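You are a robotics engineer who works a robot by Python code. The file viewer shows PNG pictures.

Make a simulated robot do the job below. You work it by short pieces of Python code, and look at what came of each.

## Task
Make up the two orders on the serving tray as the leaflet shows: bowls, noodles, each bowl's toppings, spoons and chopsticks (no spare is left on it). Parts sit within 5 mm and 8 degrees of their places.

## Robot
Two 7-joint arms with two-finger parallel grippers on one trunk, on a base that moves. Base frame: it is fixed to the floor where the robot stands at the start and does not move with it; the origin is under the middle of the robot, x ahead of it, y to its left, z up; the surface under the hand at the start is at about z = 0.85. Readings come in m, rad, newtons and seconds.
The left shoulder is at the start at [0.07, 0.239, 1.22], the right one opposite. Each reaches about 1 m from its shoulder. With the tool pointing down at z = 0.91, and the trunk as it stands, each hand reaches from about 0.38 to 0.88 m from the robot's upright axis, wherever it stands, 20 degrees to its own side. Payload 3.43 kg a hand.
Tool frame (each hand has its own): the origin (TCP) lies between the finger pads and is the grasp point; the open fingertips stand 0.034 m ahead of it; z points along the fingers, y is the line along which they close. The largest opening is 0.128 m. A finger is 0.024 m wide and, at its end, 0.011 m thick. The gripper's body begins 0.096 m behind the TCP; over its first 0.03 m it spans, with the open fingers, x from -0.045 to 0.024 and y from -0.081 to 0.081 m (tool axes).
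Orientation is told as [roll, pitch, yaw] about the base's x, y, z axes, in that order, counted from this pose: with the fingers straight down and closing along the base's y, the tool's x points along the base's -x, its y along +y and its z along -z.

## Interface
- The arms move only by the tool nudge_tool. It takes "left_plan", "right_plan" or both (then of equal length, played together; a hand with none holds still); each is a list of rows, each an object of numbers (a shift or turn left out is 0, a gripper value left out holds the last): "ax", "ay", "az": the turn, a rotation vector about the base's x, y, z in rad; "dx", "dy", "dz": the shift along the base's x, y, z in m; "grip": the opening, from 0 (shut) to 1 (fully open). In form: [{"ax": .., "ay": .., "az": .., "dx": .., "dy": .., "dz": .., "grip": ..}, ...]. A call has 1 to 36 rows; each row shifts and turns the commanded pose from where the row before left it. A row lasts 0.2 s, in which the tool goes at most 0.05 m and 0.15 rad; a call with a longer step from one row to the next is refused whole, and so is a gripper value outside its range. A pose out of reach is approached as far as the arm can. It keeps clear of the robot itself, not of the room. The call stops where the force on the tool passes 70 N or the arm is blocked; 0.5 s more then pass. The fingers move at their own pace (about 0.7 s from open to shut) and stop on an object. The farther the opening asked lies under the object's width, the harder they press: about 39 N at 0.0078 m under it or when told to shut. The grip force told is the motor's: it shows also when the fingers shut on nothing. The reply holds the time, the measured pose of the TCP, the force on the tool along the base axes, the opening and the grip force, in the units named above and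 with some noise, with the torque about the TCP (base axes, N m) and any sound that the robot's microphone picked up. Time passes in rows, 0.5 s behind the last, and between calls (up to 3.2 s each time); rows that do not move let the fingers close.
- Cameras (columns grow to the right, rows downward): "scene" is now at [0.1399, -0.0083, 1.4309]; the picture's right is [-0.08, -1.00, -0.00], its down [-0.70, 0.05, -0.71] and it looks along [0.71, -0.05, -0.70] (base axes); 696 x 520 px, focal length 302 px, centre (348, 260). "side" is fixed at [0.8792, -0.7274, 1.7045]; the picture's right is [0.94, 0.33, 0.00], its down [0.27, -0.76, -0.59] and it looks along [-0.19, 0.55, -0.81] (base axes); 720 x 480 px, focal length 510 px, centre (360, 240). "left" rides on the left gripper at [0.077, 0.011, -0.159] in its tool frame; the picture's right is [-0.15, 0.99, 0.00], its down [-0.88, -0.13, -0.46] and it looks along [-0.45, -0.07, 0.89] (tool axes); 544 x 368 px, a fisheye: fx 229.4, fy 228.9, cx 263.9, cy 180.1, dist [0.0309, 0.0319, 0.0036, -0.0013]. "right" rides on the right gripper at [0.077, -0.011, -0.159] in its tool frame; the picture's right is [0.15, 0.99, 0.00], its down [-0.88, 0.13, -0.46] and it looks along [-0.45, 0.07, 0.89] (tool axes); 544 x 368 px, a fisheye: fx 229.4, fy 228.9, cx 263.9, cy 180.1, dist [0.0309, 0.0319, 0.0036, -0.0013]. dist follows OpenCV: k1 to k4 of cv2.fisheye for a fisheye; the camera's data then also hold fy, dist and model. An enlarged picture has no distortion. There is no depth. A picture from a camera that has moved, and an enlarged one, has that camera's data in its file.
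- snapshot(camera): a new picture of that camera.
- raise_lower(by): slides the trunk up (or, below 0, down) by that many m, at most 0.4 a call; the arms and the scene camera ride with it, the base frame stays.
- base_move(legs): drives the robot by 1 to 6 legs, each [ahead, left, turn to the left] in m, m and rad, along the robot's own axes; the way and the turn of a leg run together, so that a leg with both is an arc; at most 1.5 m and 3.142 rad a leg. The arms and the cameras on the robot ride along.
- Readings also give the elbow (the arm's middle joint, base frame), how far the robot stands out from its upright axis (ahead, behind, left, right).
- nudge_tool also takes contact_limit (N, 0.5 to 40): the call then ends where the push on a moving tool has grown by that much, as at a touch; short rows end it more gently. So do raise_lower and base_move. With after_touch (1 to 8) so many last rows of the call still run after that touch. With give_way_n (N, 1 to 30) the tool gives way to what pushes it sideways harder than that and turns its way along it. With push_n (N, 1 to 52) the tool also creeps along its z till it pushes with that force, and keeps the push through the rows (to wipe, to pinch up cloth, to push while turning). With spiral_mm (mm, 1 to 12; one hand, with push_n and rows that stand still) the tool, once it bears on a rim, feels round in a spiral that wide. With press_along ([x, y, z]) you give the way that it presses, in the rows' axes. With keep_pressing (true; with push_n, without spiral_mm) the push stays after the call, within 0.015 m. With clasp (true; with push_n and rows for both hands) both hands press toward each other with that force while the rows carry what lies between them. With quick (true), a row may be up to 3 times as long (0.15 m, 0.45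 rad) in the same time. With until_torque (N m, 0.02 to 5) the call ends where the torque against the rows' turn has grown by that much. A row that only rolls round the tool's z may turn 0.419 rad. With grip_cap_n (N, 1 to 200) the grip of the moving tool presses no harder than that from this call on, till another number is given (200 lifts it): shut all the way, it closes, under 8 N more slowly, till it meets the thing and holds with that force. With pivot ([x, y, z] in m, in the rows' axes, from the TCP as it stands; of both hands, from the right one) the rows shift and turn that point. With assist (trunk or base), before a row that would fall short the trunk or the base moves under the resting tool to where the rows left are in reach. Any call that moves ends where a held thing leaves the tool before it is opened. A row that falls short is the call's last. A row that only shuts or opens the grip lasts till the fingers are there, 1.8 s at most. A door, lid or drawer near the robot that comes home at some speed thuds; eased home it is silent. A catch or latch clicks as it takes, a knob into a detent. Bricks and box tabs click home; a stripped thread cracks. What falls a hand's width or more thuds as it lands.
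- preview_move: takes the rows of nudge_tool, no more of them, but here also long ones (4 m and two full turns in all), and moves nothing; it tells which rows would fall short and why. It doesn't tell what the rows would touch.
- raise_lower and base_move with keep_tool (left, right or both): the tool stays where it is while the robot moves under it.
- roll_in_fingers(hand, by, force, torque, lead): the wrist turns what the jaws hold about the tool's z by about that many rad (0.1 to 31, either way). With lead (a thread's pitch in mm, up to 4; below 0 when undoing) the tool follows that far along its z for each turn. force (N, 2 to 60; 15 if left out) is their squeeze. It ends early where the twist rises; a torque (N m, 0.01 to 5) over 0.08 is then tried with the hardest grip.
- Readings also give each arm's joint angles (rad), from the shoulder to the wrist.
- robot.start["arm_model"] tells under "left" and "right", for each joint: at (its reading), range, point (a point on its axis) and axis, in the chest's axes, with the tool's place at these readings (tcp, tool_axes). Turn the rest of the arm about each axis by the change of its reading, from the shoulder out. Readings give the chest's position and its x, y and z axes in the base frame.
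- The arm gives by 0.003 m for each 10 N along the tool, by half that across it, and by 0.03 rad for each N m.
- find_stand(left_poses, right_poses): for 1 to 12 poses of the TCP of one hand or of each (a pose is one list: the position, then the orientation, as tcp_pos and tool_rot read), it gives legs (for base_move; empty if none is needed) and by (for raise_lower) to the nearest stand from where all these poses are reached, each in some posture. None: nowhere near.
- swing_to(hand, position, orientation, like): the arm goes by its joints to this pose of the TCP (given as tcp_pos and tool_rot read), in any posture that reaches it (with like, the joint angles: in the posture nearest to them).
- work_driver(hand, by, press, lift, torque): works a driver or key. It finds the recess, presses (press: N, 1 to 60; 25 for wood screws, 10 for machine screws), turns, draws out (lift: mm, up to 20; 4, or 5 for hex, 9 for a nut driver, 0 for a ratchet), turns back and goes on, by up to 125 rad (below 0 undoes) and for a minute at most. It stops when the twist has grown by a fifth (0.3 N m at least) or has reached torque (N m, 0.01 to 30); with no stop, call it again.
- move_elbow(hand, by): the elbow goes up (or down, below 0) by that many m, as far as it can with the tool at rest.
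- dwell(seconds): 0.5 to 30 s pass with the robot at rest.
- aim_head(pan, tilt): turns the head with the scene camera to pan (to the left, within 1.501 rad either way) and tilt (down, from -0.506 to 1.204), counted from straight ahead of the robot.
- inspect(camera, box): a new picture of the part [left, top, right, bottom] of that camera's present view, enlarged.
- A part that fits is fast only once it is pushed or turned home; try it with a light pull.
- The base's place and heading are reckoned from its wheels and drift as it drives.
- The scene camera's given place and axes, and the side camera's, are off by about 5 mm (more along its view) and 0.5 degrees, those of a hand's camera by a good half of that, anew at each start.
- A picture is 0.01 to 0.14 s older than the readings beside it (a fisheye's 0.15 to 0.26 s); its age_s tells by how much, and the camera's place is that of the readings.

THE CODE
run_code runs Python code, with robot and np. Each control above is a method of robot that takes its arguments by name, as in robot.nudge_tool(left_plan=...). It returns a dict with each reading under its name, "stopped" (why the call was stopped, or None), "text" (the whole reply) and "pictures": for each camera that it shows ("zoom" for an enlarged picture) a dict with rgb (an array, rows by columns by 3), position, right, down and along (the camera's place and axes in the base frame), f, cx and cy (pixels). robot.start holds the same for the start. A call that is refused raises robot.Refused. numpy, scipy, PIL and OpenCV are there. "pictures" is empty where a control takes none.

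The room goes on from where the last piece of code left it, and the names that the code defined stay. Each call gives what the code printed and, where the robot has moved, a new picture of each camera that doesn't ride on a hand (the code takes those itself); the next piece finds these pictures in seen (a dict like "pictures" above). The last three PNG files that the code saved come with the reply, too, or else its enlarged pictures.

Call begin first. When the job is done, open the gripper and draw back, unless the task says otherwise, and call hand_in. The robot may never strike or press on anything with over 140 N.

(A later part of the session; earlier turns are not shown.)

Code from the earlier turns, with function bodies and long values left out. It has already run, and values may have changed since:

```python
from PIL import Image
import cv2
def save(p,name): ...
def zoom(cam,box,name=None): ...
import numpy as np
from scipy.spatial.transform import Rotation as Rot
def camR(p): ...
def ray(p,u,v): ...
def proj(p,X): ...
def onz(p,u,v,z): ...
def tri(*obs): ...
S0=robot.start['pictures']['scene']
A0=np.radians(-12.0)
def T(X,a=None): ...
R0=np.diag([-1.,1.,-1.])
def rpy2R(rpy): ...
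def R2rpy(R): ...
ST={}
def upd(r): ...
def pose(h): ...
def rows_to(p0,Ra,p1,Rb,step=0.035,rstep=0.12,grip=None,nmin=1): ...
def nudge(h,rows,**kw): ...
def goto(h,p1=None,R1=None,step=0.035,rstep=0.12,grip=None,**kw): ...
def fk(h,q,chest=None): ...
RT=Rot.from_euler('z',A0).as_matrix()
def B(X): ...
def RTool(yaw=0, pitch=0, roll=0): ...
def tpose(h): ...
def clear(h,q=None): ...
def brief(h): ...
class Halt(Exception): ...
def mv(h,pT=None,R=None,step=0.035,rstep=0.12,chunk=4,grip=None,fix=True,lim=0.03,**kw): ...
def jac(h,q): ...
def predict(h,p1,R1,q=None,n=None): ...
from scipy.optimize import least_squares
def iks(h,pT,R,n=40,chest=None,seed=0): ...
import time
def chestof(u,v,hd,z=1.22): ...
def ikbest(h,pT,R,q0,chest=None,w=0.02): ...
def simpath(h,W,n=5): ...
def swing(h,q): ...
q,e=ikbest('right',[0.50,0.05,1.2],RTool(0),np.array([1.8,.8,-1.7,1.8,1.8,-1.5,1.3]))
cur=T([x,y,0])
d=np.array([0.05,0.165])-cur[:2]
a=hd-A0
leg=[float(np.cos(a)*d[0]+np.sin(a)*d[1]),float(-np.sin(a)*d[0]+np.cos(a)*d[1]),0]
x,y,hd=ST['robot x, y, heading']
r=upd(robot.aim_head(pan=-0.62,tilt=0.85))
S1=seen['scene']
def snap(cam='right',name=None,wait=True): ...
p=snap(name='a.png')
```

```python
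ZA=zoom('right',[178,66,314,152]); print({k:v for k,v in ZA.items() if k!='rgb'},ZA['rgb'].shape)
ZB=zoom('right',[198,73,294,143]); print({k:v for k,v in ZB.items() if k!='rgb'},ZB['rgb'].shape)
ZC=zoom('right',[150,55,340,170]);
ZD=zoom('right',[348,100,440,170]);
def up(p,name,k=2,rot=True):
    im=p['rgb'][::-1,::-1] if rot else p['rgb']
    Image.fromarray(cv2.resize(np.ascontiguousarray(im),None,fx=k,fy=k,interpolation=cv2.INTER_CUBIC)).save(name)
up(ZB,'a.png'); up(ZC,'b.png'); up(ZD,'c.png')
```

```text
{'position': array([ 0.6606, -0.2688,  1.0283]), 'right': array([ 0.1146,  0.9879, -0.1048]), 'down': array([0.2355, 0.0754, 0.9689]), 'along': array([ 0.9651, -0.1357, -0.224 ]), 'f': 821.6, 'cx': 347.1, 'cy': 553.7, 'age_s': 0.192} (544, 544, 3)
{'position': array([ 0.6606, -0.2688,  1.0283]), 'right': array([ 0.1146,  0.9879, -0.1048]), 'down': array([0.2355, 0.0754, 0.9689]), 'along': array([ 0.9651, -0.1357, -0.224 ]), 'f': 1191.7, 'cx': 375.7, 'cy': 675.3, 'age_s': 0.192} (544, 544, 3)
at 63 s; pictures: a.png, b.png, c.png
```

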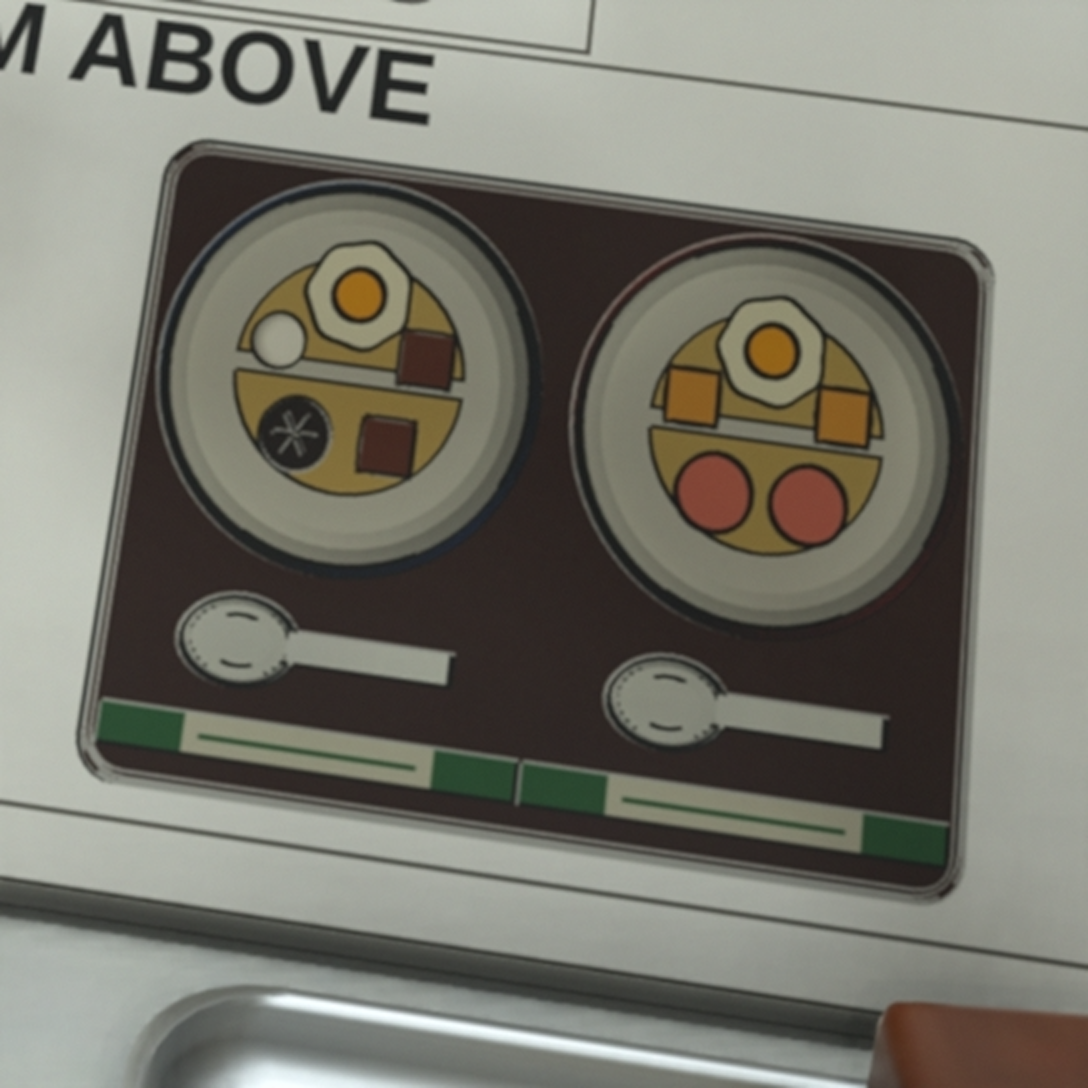

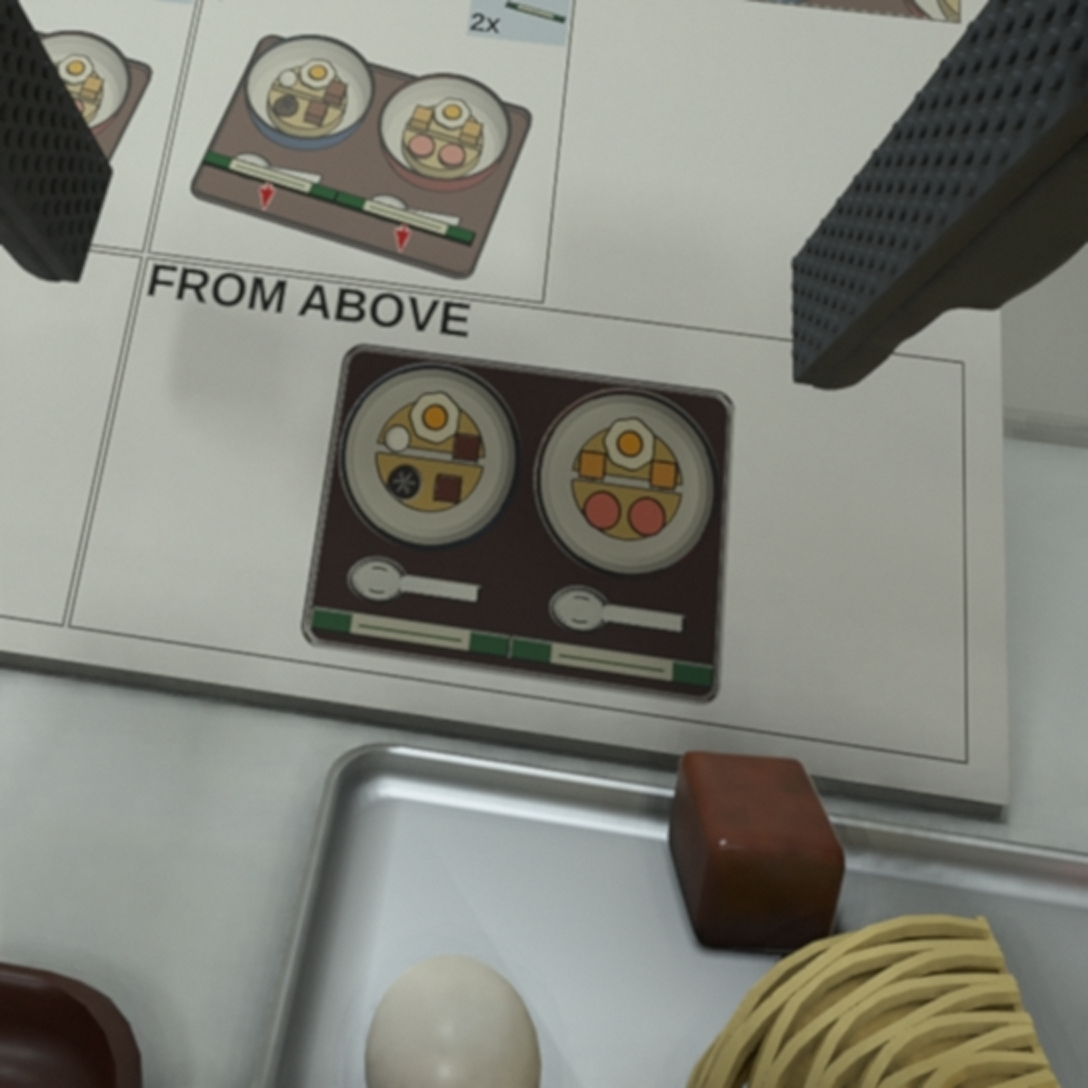

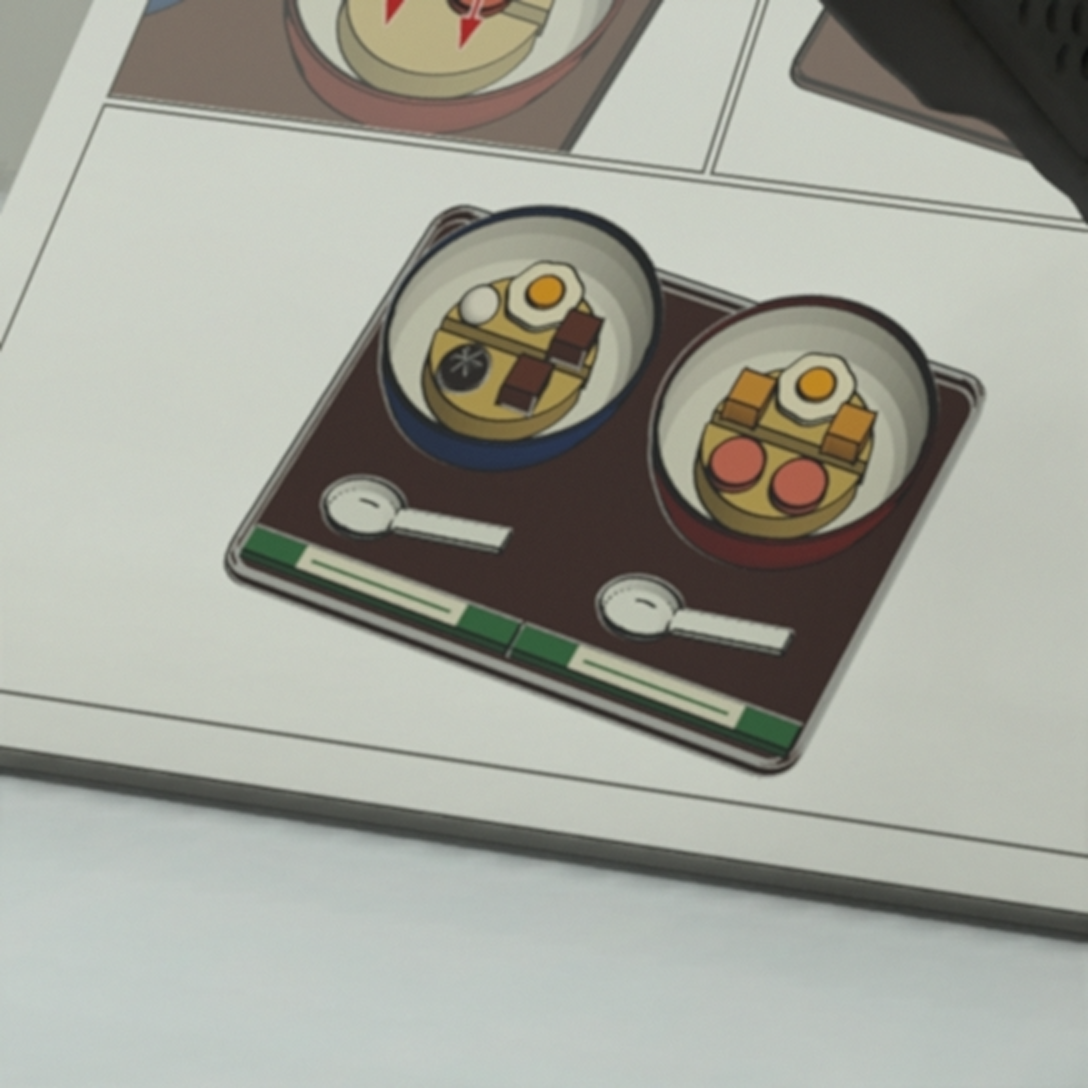

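```python
ZBs=[ZB]+[zoom('right',[198,73,294,143]) for _ in range(3)]
ZA2=zoom('right',[158,55,335,160])
mv('right',[0.90,-0.13,1.10],RTool(0,-52),chunk=2)
p=snap()
uv=proj(p,[B([1.03,-0.195,1.035])])[0]; print(uv)
Z4=zoom('right',[uv[0]-48,uv[1]-48,uv[0]+48,uv[1]+48]); up(Z4,'a.png',1.5)
mv('right',[0.88,0.10,1.05],RTool(0,-50),chunk=3)
p=snap()
uv=proj(p,[B([0.995,0.115,0.965])])[0]; print(uv)
Z5=zoom('right',[uv[0]-48,uv[1]-48,uv[0]+48,uv[1]+48]); up(Z5,'b.png',1.5)
uv=proj(p,[B([0.95,0.07,0.885])])[0]; print(uv)
Z8=zoom('right',[uv[0]-48,uv[1]-48,uv[0]+48,uv[1]+48]); up(Z8,'c.png',1.5)
mv('right',[0.76,0.10,1.05],RTool(0,0),chunk=3); brief('right')
```

```text
[213.5613 144.0007]
[274.3641 137.2088]
[250.7342  65.7451]
right T [0.76   0.1007 1.0501] rpy [-0.3 -0.3 -0. ] F [-0.6, -0.4, -0.7] open 0.128 gf 0.0 elb [ 0.61 -0.2   1.29] clr (np.float64(0.4), np.float64(0.157)) q [ 1.62  1.1  -1.62  1.78  1.58 -1.56  1.22] t 74.3
at 74 s; pictures: scene, side, a.png, b.png, c.png
```

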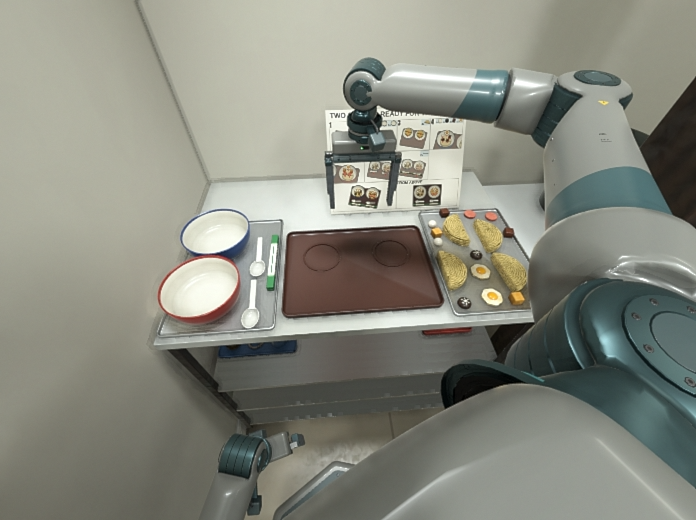

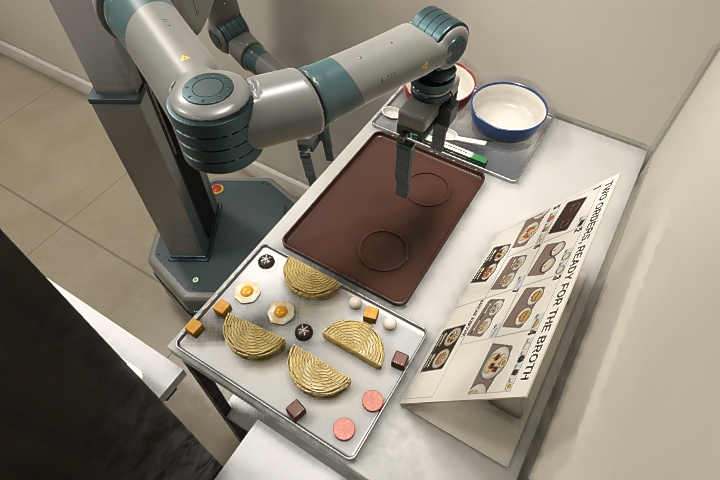

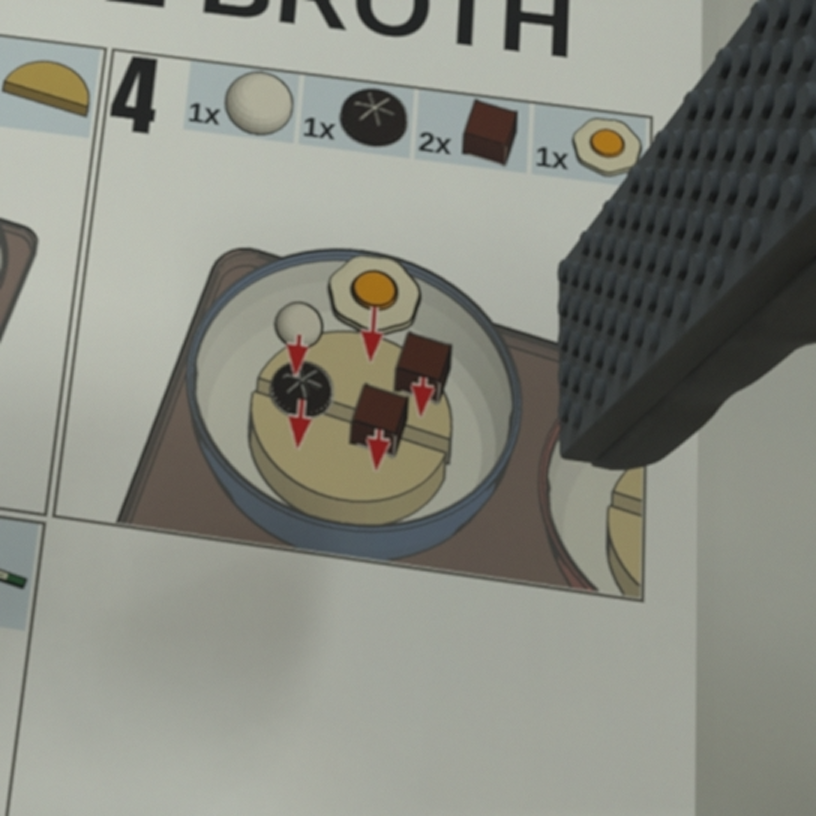

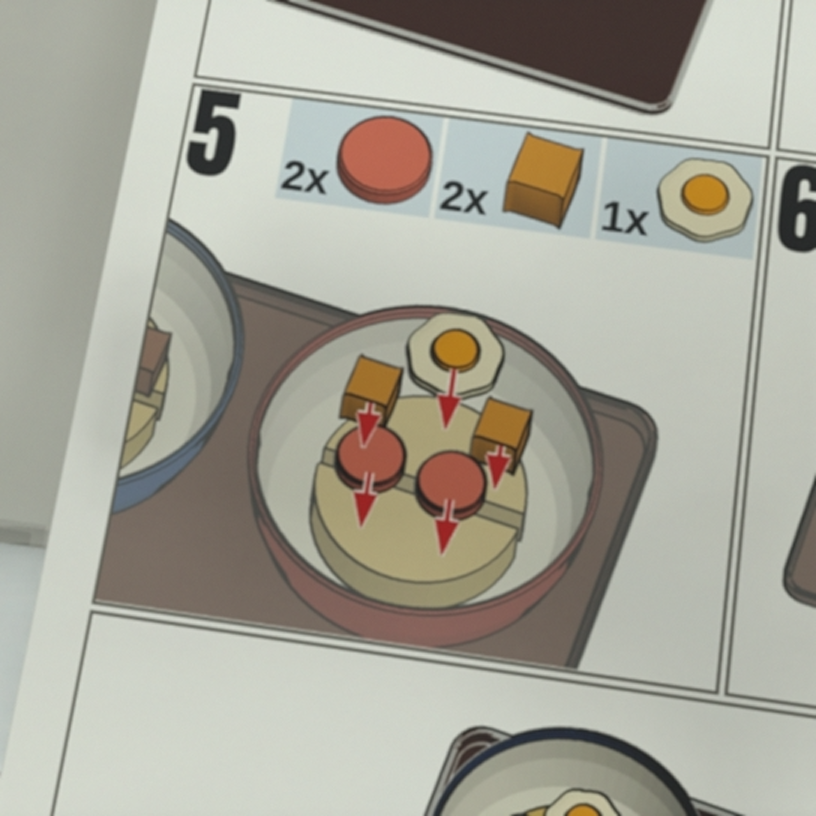

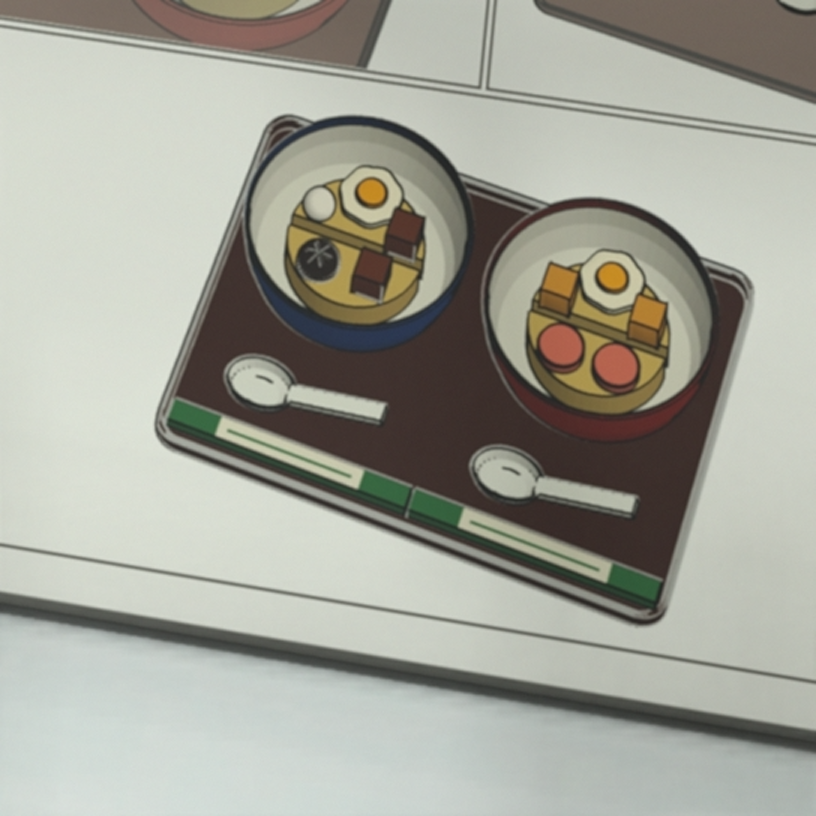

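```python
def meanpose(h='right',n=3):
    ps=[];rs=[]
    for i in range(n):
        upd(robot.dwell(seconds=0.5)); p,R=pose(h); ps.append(p); rs.append(R)
    return np.mean(ps,0),Rot.from_matrix(rs).mean().as_matrix(),np.std(ps,0),np.std([R2rpy(R) for R in rs],0)
print(meanpose(n=5)[2:])
VIEWS=[]
def view(box=(164,0,364,200),tag='',keep=True):
    upd(robot.dwell(seconds=0.5))
    z=zoom('right',box); z=dict(z); z['tcp'],z['Rt']=pose('right'); z['tag']=tag
    if keep: VIEWS.append(z)
    return z
def aim(target,yaw,z,pitch=0,roll=0,off=0.035):
    R=RTool(yaw,pitch,roll); t=B(target)
    # the target lies on the line from the camera through a point 'off' behind the TCP
    cam=np.array([0.077,-0.011,-0.159]); d=np.array([off,0,0.1])-cam; d/=np.linalg.norm(d)
    dw=R@d; c=R@cam
    s=(t[2]-(z+c[2]))/dw[2]
    return T(t-dw*s-c),R
for yaw in(0,-45,-90):
    P,R=aim([0.69,-0.22,0.86],yaw,1.0); mv('right',P,R,chunk=6); view(tag='parts')
brief('right')
Image.fromarray(np.hstack([v['rgb'] for v in VIEWS])).save('a.png')
for v in VIEWS: print(v['f'],v['Rt'].T@(v['position']-v['tcp']),v['Rt'].T@v['along'])
```

```text
(array([0., 0., 0.]), array([0., 0., 0.]))
right T [ 0.6877 -0.248   0.9993] rpy [  0.1  -0.1 -90.2] F [-0.2, 1.0, 0.2] open 0.128 gf 0.1 elb [ 0.39 -0.4   1.28] clr (np.float64(0.525), np.float64(0.045)) q [ 1.53  1.81 -1.66  1.85  1.54 -1.44  2.15] t 88.6
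479.8 [ 0.0763 -0.0115 -0.1588] [-0.451   0.0665  0.89  ]
479.8 [ 0.0784 -0.0098 -0.1594] [-0.4504  0.064   0.8905]
479.8 [ 0.0776 -0.0118 -0.1594] [-0.45    0.0687  0.8903]
at 89 s; pictures: scene, side, a.png
```

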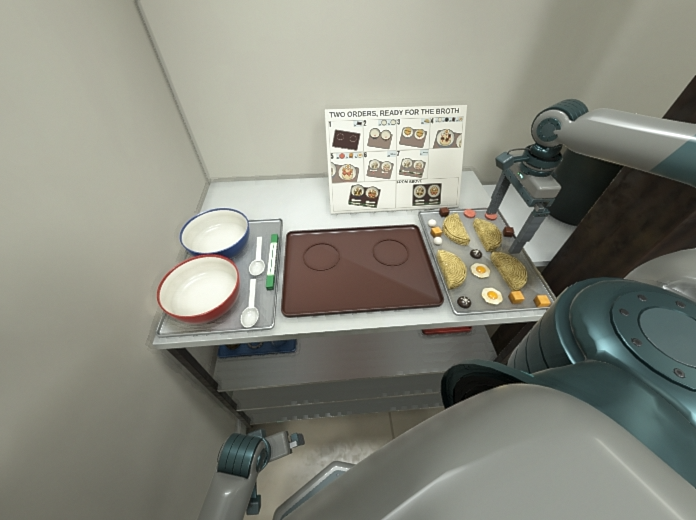

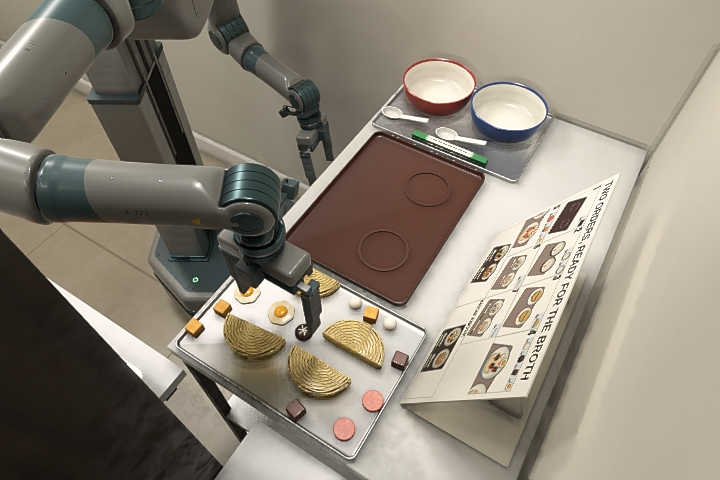

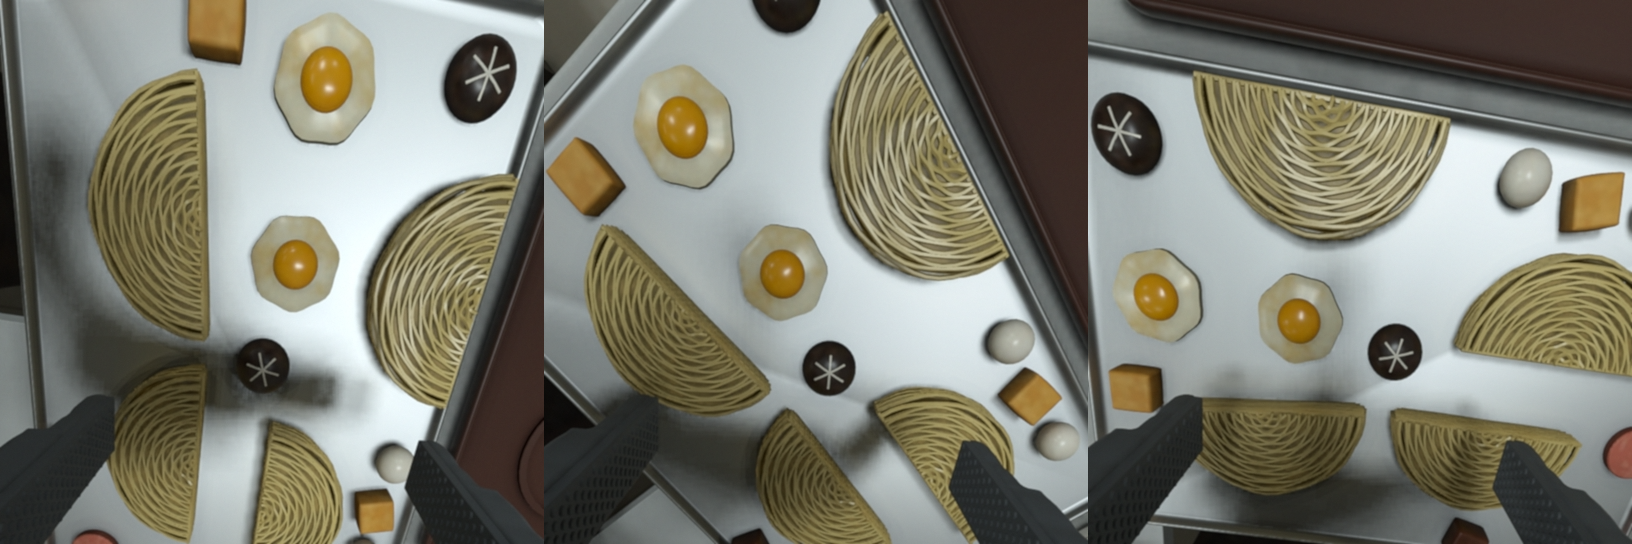

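```python
tg=[0.69,-0.22,0.86]
for yaw,z,pi,ro in[(-60,1.08,0,0),(0,1.08,0,0),(0,1.0,-20,0),(0,1.0,20,0),(45,1.0,0,0),(90,1.0,0,0),(135,1.0,0,0),(180,1.0,0,0),(180,1.08,0,0),(90,1.08,0,0),(90,0.96,0,0),(20,0.96,0,0)]:
    P,R=aim(tg,yaw,z,pi,ro); mv('right',P,R,chunk=6); view(tag='parts')
brief('right')
ims=[cv2.resize(v['rgb'],(400,400)) for v in VIEWS[3:]]
Image.fromarray(np.vstack([np.hstack(ims[i:i+4]) for i in(0,4,8)])).save('a.png')
for v in VIEWS: print(v['f'],v['Rt'].T@(v['position']-v['tcp']),v['Rt'].T@v['along'])
```

```text
right T [ 0.7233 -0.2074  0.9591] rpy [ 0.2 -0.1 20.2] F [0.0, -0.4, 0.1] open 0.128 gf 0.1 elb [ 0.44 -0.38  1.28] clr (np.float64(0.525), np.float64(0.039)) q [ 1.29  1.67 -1.54  1.78  1.55 -1.32  0.29] t 130.9
479.8 [ 0.0763 -0.0115 -0.1588] [-0.451   0.0665  0.89  ]
479.8 [ 0.0784 -0.0098 -0.1594] [-0.4504  0.064   0.8905]
479.8 [ 0.0776 -0.0118 -0.1594] [-0.45    0.0687  0.8903]
479.8 [ 0.0774 -0.0132 -0.1594] [-0.4508  0.0656  0.8902]
479.8 [ 0.0775 -0.0109 -0.1603] [-0.4515  0.0675  0.8897]
479.8 [ 0.0776 -0.0103 -0.1579] [-0.4524  0.0673  0.8893]
479.8 [ 0.0773 -0.0124 -0.1582] [-0.45    0.0674  0.8904]
479.8 [ 0.0779 -0.0089 -0.1589] [-0.4502  0.0655  0.8905]
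479.8 [ 0.0775 -0.0088 -0.1585] [-0.4495  0.0655  0.8908]
479.8 [ 0.0775 -0.012  -0.1604] [-0.4535  0.0671  0.8888]
479.8 [ 0.0762 -0.0105 -0.1591] [-0.4525  0.0661  0.8892]
479.8 [ 0.0757 -0.0114 -0.1596] [-0.4493  0.0687  0.8908]
479.8 [ 0.0777 -0.0104 -0.1593] [-0.4524  0.0672  0.8893]
479.8 [ 0.0773 -0.0091 -0.1591] [-0.4501  0.0679  0.8904]
479.8 [ 0.0777 -0.011  -0.1606] [-0.4509  0.0677  0.89  ]
at 131 s; pictures: scene, side, a.png
```

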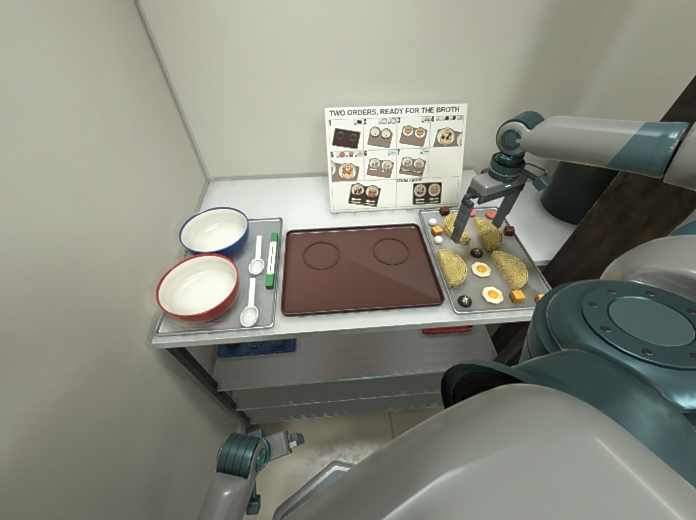

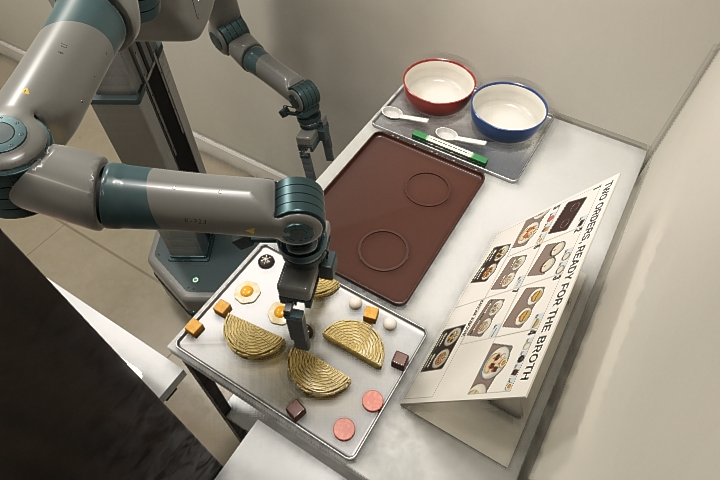

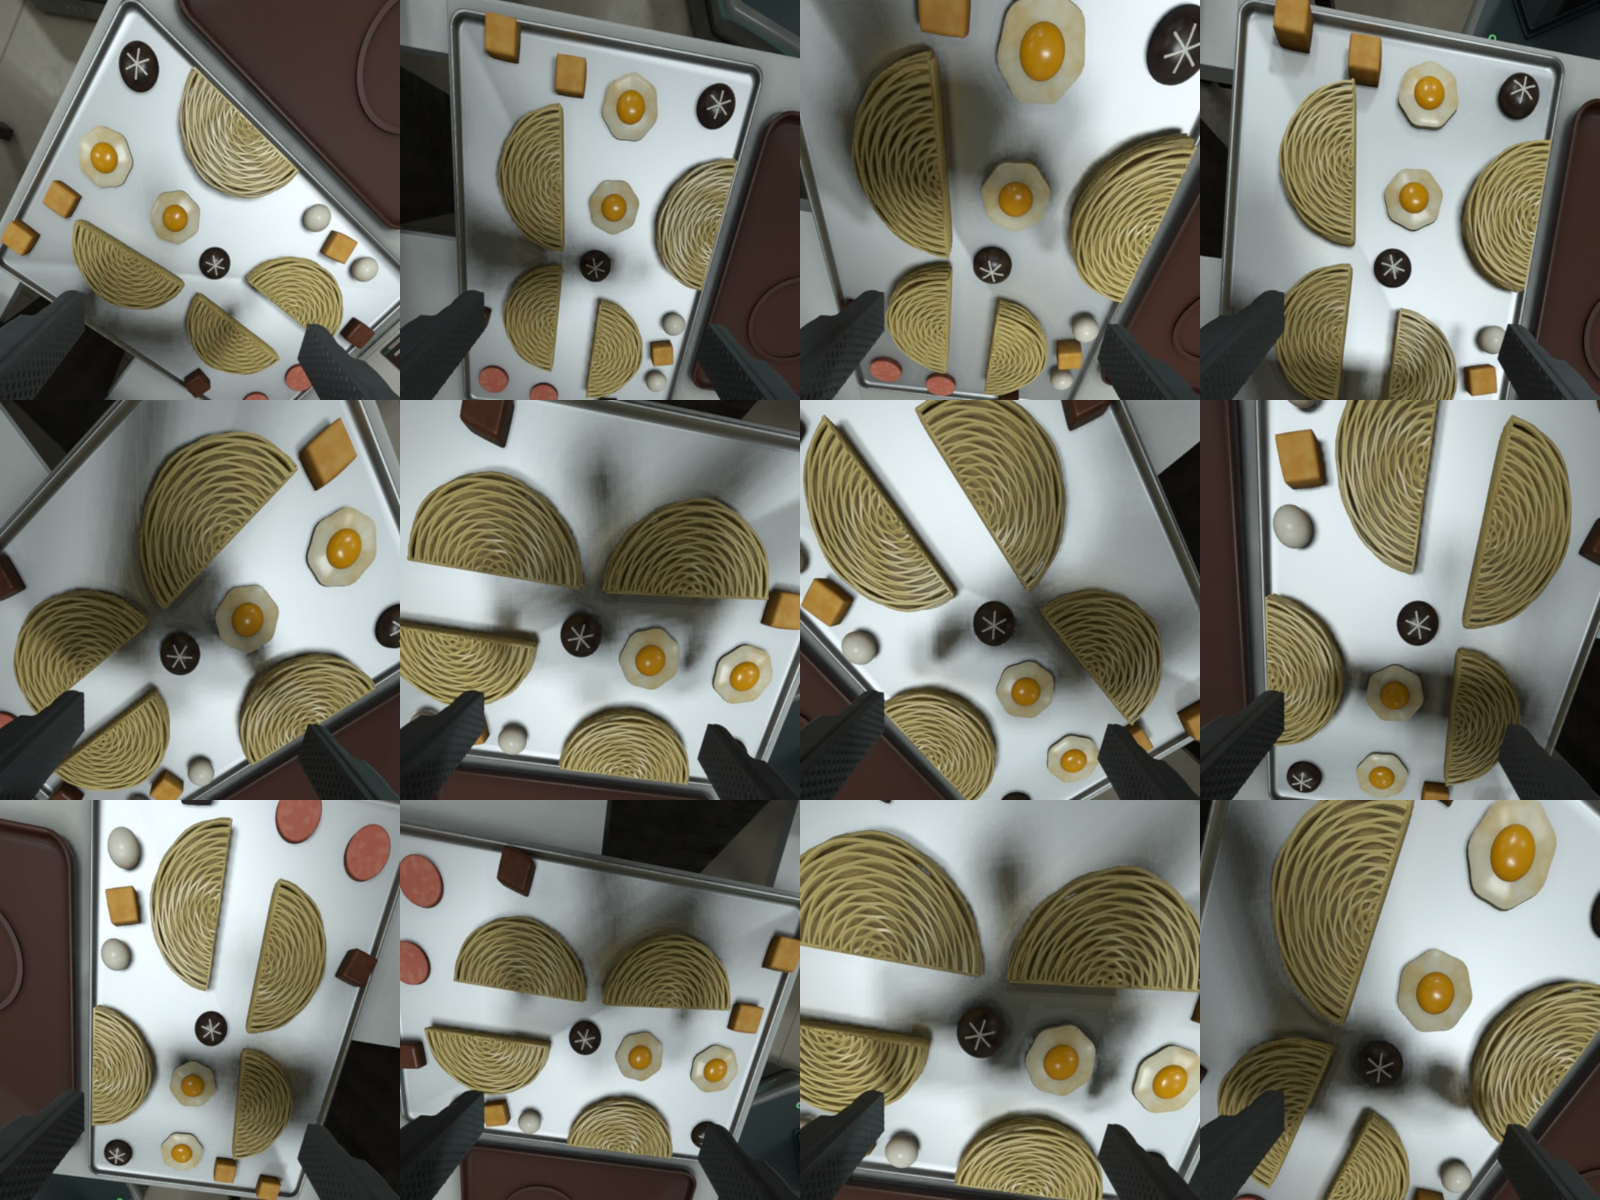

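```python
def ortho(p,cu,cv_,z,half=(0.15,0.15),res=0.0005):
    # picture: up = +u, left = +v (as seen by the robot)
    nu,nv=int(round(2*half[0]/res)),int(round(2*half[1]/res))
    uu=cu+half[0]-(np.arange(nu)+.5)*res; vv=cv_+half[1]-(np.arange(nv)+.5)*res
    U,V=np.meshgrid(uu,vv,indexing='ij'); X=np.stack([U,V,np.full_like(U,z)],-1).reshape(-1,3)@RT.T
    uv=proj(p,X).reshape(nu,nv,2).astype(np.float32)+PXO
    im=cv2.remap(p['rgb'],uv[...,0],uv[...,1],cv2.INTER_CUBIC,borderValue=0)
    tow=lambda c,r: np.array([cu+half[0]-(r+.5)*res,cv_+half[1]-(c+.5)*res,z])
    return im,tow
PXO=np.float32(0)
zN=0.875
O=[ortho(v,0.69,-0.22,zN,(0.17,0.17),0.0004) for v in VIEWS]
G=[cv2.cvtColor(o[0],cv2.COLOR_RGB2GRAY).astype(np.float32) for o in O]
G=[(g-cv2.GaussianBlur(g,(0,0),6)) for g in G]
V=[(o[0].sum(2)>0).astype(np.uint8) for o in O]
tracks=[]; hw=18; sr=26
for ref in(4,11,13,0,8):
    im=O[ref][0].astype(int); yel=((im[...,0]-im[...,2])>25)&((im[...,1]-im[...,2])>20)&((im[...,0]-im[...,1])<30)
    m=cv2.erode(cv2.morphologyEx(yel.astype(np.uint8),cv2.MORPH_CLOSE,np.ones((9,9))),np.ones((25,25)))
    pts=cv2.goodFeaturesToTrack(G[ref],40,0.05,22,mask=m)
    for c,r in pts[:,0].astype(int):
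        if min(c,r)<hw+sr or max(c,r)>=850-hw-sr-1: continue
        tp=G[ref][r-hw:r+hw+1,c-hw:c+hw+1]; tr=[]
        for j in range(len(VIEWS)):
            if V[j][r-hw-sr:r+hw+sr+1,c-hw-sr:c+hw+sr+1].mean()<0.9: continue
            s=cv2.matchTemplate(G[j][r-hw-sr:r+hw+sr+1,c-hw-sr:c+hw+sr+1],tp,cv2.TM_CCOEFF_NORMED)
            y,x=np.unravel_index(s.argmax(),s.shape)
            if s[y,x]<0.72 or min(x,y)<1 or max(x,y)>2*sr-1: continue
            dx=.5*(s[y,x-1]-s[y,x+1])/(s[y,x-1]-2*s[y,x]+s[y,x+1]); dy=.5*(s[y-1,x]-s[y+1,x])/(s[y-1,x]-2*s[y,x]+s[y+1,x])
            X=O[j][1](c+x-sr+dx,r+y-sr+dy); tr.append((j,proj(VIEWS[j],B(X))[0]))
        if len(tr)>=5: tracks.append(tr)
print(len(tracks),np.bincount([j for t in tracks for j,_ in t]))
from scipy.sparse import lil_matrix
OJ=np.array([j for t in tracks for j,_ in t]); OP=np.array([i for i,t in enumerate(tracks) for _ in t]); OUV=np.array([uv for t in tracks for _,uv in t])
X0=np.array([tri(*[(VIEWS[j],*uv) for j,uv in t])[0] for t in tracks])
C0=np.mean([v['Rt'].T@(v['position']-v['tcp']) for v in VIEWS],0); M0=Rot.from_matrix([v['Rt'].T@camR(v).T for v in VIEWS]).mean().as_matrix()
def ba(mode,sp=0.001,sa=0.002):
    nv=len(VIEWS)
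    if mode=='cam': Cs=np.array([v['position'] for v in VIEWS]); Ms=np.array([camR(v).T for v in VIEWS])
    else: Cs=np.array([v['tcp']+v['Rt']@C0 for v in VIEWS]); Ms=np.array([v['Rt']@M0 for v in VIEWS])
    f=np.array([v['f'] for v in VIEWS]); cc=np.array([[v['cx'],v['cy']] for v in VIEWS])
    def res(x):
        he=x[:6]; dv=x[7:7+6*nv].reshape(nv,6); X=x[7+6*nv:].reshape(-1,3)
        C=Cs+Ms@he[:3]+dv[:,:3]; M=Rot.from_rotvec(dv[:,3:]).as_matrix()@Ms@Rot.from_rotvec(he[3:]).as_matrix()
        c=np.einsum('nji,nj->ni',M[OJ],X[OP]-C[OJ]); uv=cc[OJ]+(1+x[6])*f[OJ,None]*c[:,:2]/c[:,2:]
        return np.r_[((uv-OUV)/0.3).ravel(),(dv[:,:3]/sp).ravel(),(dv[:,3:]/sa).ravel(),he[:3]/0.005,he[3:]/0.01,x[6]/0.0005]
    x=np.r_[np.zeros(7+6*nv),X0.ravel()]
    s=least_squares(res,x,loss='soft_l1',f_scale=2,x_scale=0.001,max_nfev=25)
    r=s.fun[:2*len(OJ)]*0.3; dv=s.x[7:7+6*nv].reshape(nv,6)
    print(mode,'he',s.x[:7],'px med',np.median(np.abs(r)).round(3),'view pos rms mm',(dv[:,:3].std(0)*1e3).round(2),'rot mrad',(dv[:,3:].std(0)*1e3).round(2),'z',np.median(s.x[7+6*nv:].reshape(-1,3)[:,2]))
    return s.x
t0=time.time(); xa=ba('cam'); xb=ba('tcp'); print(time.time()-t0)
```

```text
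195 [162 144 145 162 178 176 147 178 183 185 155 177 179 151 125]
cam he [ 0.0005 -0.0003 -0.0006 -0.0054  0.0058  0.0022  0.0003] px med 0.132 view pos rms mm [1.79 0.68 1.73] rot mrad [1.17 1.04 0.96] z 0.8679258776833568
tcp he [ 0.0007 -0.0012  0.0017 -0.0064  0.0055  0.0034  0.0008] px med 0.129 view pos rms mm [1.71 0.63 1.48] rot mrad [1.21 1.14 0.8 ] z 0.8679118591847238
53.062527656555176
at 131 s; pictures: none, as the robot has not moved
```

```python
nv=len(VIEWS)
for x in(xa,xb):
    dv=x[7:7+6*nv].reshape(nv,6)
    for v,d in zip(VIEWS,dv):
        e=Rot.from_matrix(RT.T@v['Rt']@R0).as_euler('xyz',degrees=True)
        # effect on a point at the target
        c=v['position']; eff=d[:3]+np.cross(d[3:],B(tg)-c)
        print(T(v['tcp']).round(3),e.round(0),'dpos',(T(d[:3])*1e3).round(1),'drot',(T(d[3:])*1e3).round(1),'eff',(T(eff)*1e3).round(1))
    print()
print(ST['robot x, y, heading'],ST['chest position'],ST['chest axes'])
```

```text
[ 0.719 -0.222  1.   ] [-0.  0. -0.] dpos [-0.6  0.4  0.1] drot [-0.3 -0.5 -1.3] eff [-0.5  0.3  0.1]
[ 0.709 -0.241  1.   ] [  0.  -0. -45.] dpos [ 0.6 -1.2 -1.3] drot [-0.2 -0.9  0.2] eff [ 0.9 -1.3 -1.2]
[ 0.688 -0.248  0.999] [  0.  -0. -90.] dpos [-0.  -1.2 -1.5] drot [-1.7  1.   0.8] eff [-0.3 -1.7 -1.5]
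[ 0.694 -0.236  1.078] [ -0.  -0. -60.] dpos [1.3 0.7 2.3] drot [-0.3 -1.1  0.1] eff [1.7 0.5 2.4]
[ 0.705 -0.226  1.08 ] [-0.  0. -0.] dpos [-0.3 -0.8  1.8] drot [-0.5 -0.3  0.1] eff [-0.2 -1.   1.8]
[ 0.669 -0.221  1.   ] [  0. -20.  -0.] dpos [-4.2 -1.2  0.3] drot [-0.9  2.2  0.9] eff [-4.8 -1.3 -0.1]
[ 0.768 -0.221  1.   ] [ 0. 20. -0.] dpos [4.9 0.3 0. ] drot [-1.8 -1.5 -1.4] eff [ 5.4 -0.2 -0.1]
[ 0.712 -0.201  1.001] [-0. -0. 45.] dpos [ 1.4 -1.  -1. ] drot [0.7 1.5 0.9] eff [ 0.9 -0.8 -1. ]
[ 0.693 -0.19   1.   ] [ 1.  0. 90.] dpos [ 0.7 -1.3 -0.4] drot [ 2.2  0.5 -0. ] eff [ 0.5 -0.6 -0.3]
[ 0.671 -0.2    0.999] [  0.   0. 135.] dpos [-0.4 -1.4 -1.6] drot [-1.6 -0.4  0.8] eff [-0.3 -1.9 -1.6]
[ 0.661 -0.216  0.998] [ -0.   0. 180.] dpos [ 0.4 -0.8 -0.5] drot [-1.1  0.8  1.5] eff [ 0.1 -1.2 -0.5]
[ 0.674 -0.215  1.078] [   0.   -0. -180.] dpos [ 0.3 -1.2  3. ] drot [-0.9 -0.8  0.5] eff [ 0.6 -1.5  2.9]
[ 0.695 -0.204  1.08 ] [ 0.  0. 90.] dpos [-0.  -1.1  2.2] drot [ 0.3  0.1 -0.4] eff [-0.1 -1.   2.2]
[ 0.693 -0.185  0.958] [-0. -0. 90.] dpos [ 0.8  0.  -1.9] drot [ 1.   2.  -2.1] eff [ 0.4  0.3 -1.8]
[ 0.723 -0.207  0.959] [ 0. -0. 20.] dpos [ 0.6  0.7 -3.4] drot [0.7 1.4 0.6] eff [ 0.2  0.9 -3.4]

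[ 0.719 -0.222  1.   ] [-0.  0. -0.] dpos [ 0.6  0.1 -0. ] drot [-2.2 -0.9  1. ] eff [ 0.8 -0.5 -0. ]
[ 0.709 -0.241  1.   ] [  0.  -0. -45.] dpos [ 0.5  0.2 -0.8] drot [ 0.3  0.7 -1.2] eff [ 0.2  0.2 -0.8]
[ 0.688 -0.248  0.999] [  0.  -0. -90.] dpos [-0.7 -0.5 -1. ] drot [ 0.1 -0.5  1.2] eff [-0.5 -0.4 -1. ]
[ 0.694 -0.236  1.078] [ -0.  -0. -60.] dpos [-0.6  0.2  2.2] drot [-0.8  0.4 -0.5] eff [-0.8 -0.2  2.2]
[ 0.705 -0.226  1.08 ] [-0.  0. -0.] dpos [-0.2 -0.4  2.6] drot [ 0.9 -0.6 -1.6] eff [ 0.1 -0.2  2.7]
[ 0.669 -0.221  1.   ] [  0. -20.  -0.] dpos [-4.  -0.3 -0.9] drot [ 0.2  0.4 -0. ] eff [-4.1 -0.2 -1. ]
[ 0.768 -0.221  1.   ] [ 0. 20. -0.] dpos [ 5.1 -0.8 -0.8] drot [-2.   0.4 -0.2] eff [ 5.  -1.4 -0.8]
[ 0.712 -0.201  1.001] [-0. -0. 45.] dpos [-0.   0.1 -1.1] drot [-1.   0.6  0.9] eff [-0.2 -0.1 -1.1]
[ 0.693 -0.19   1.   ] [ 1.  0. 90.] dpos [-0.9 -1.  -0.8] drot [ 0.4 -2.4  0.9] eff [-0.2 -0.9 -0.8]
[ 0.671 -0.2    0.999] [  0.   0. 135.] dpos [ 1.1  0.1 -0.1] drot [-0.6  1.2  0.3] eff [ 0.8 -0.1 -0.1]
[ 0.661 -0.216  0.998] [ -0.   0. 180.] dpos [-0.1 -0.6 -0.4] drot [-0.4  2.5 -0.1] eff [-0.9 -0.7 -0.3]
[ 0.674 -0.215  1.078] [   0.   -0. -180.] dpos [-0.3 -0.3  2.9] drot [-2.2 -1.8 -0.8] eff [ 0.4 -1.1  2.8]
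[ 0.695 -0.204  1.08 ] [ 0.  0. 90.] dpos [ 0.1 -0.8  1.9] drot [ 1.2  0.1 -0.5] eff [ 0.1 -0.4  2. ]
[ 0.693 -0.185  0.958] [-0. -0. 90.] dpos [-0.5  0.6 -1.3] drot [-0.8  0.8  0.3] eff [-0.7  0.4 -1.3]
[ 0.723 -0.207  0.959] [ 0. -0. 20.] dpos [ 0.5  0.5 -1.4] drot [1.8 1.1 0.7] eff [ 0.2  1.  -1.4]

[0.0845, 0.1512, 0.326] [0.0813, 0.1516, 1.2748] [[0.9459, 0.3245, -0.0016], [-0.3245, 0.9459, 0.0022], [0.0022, -0.0016, 1.0]]
at 131 s; pictures: none, as the robot has not moved
```

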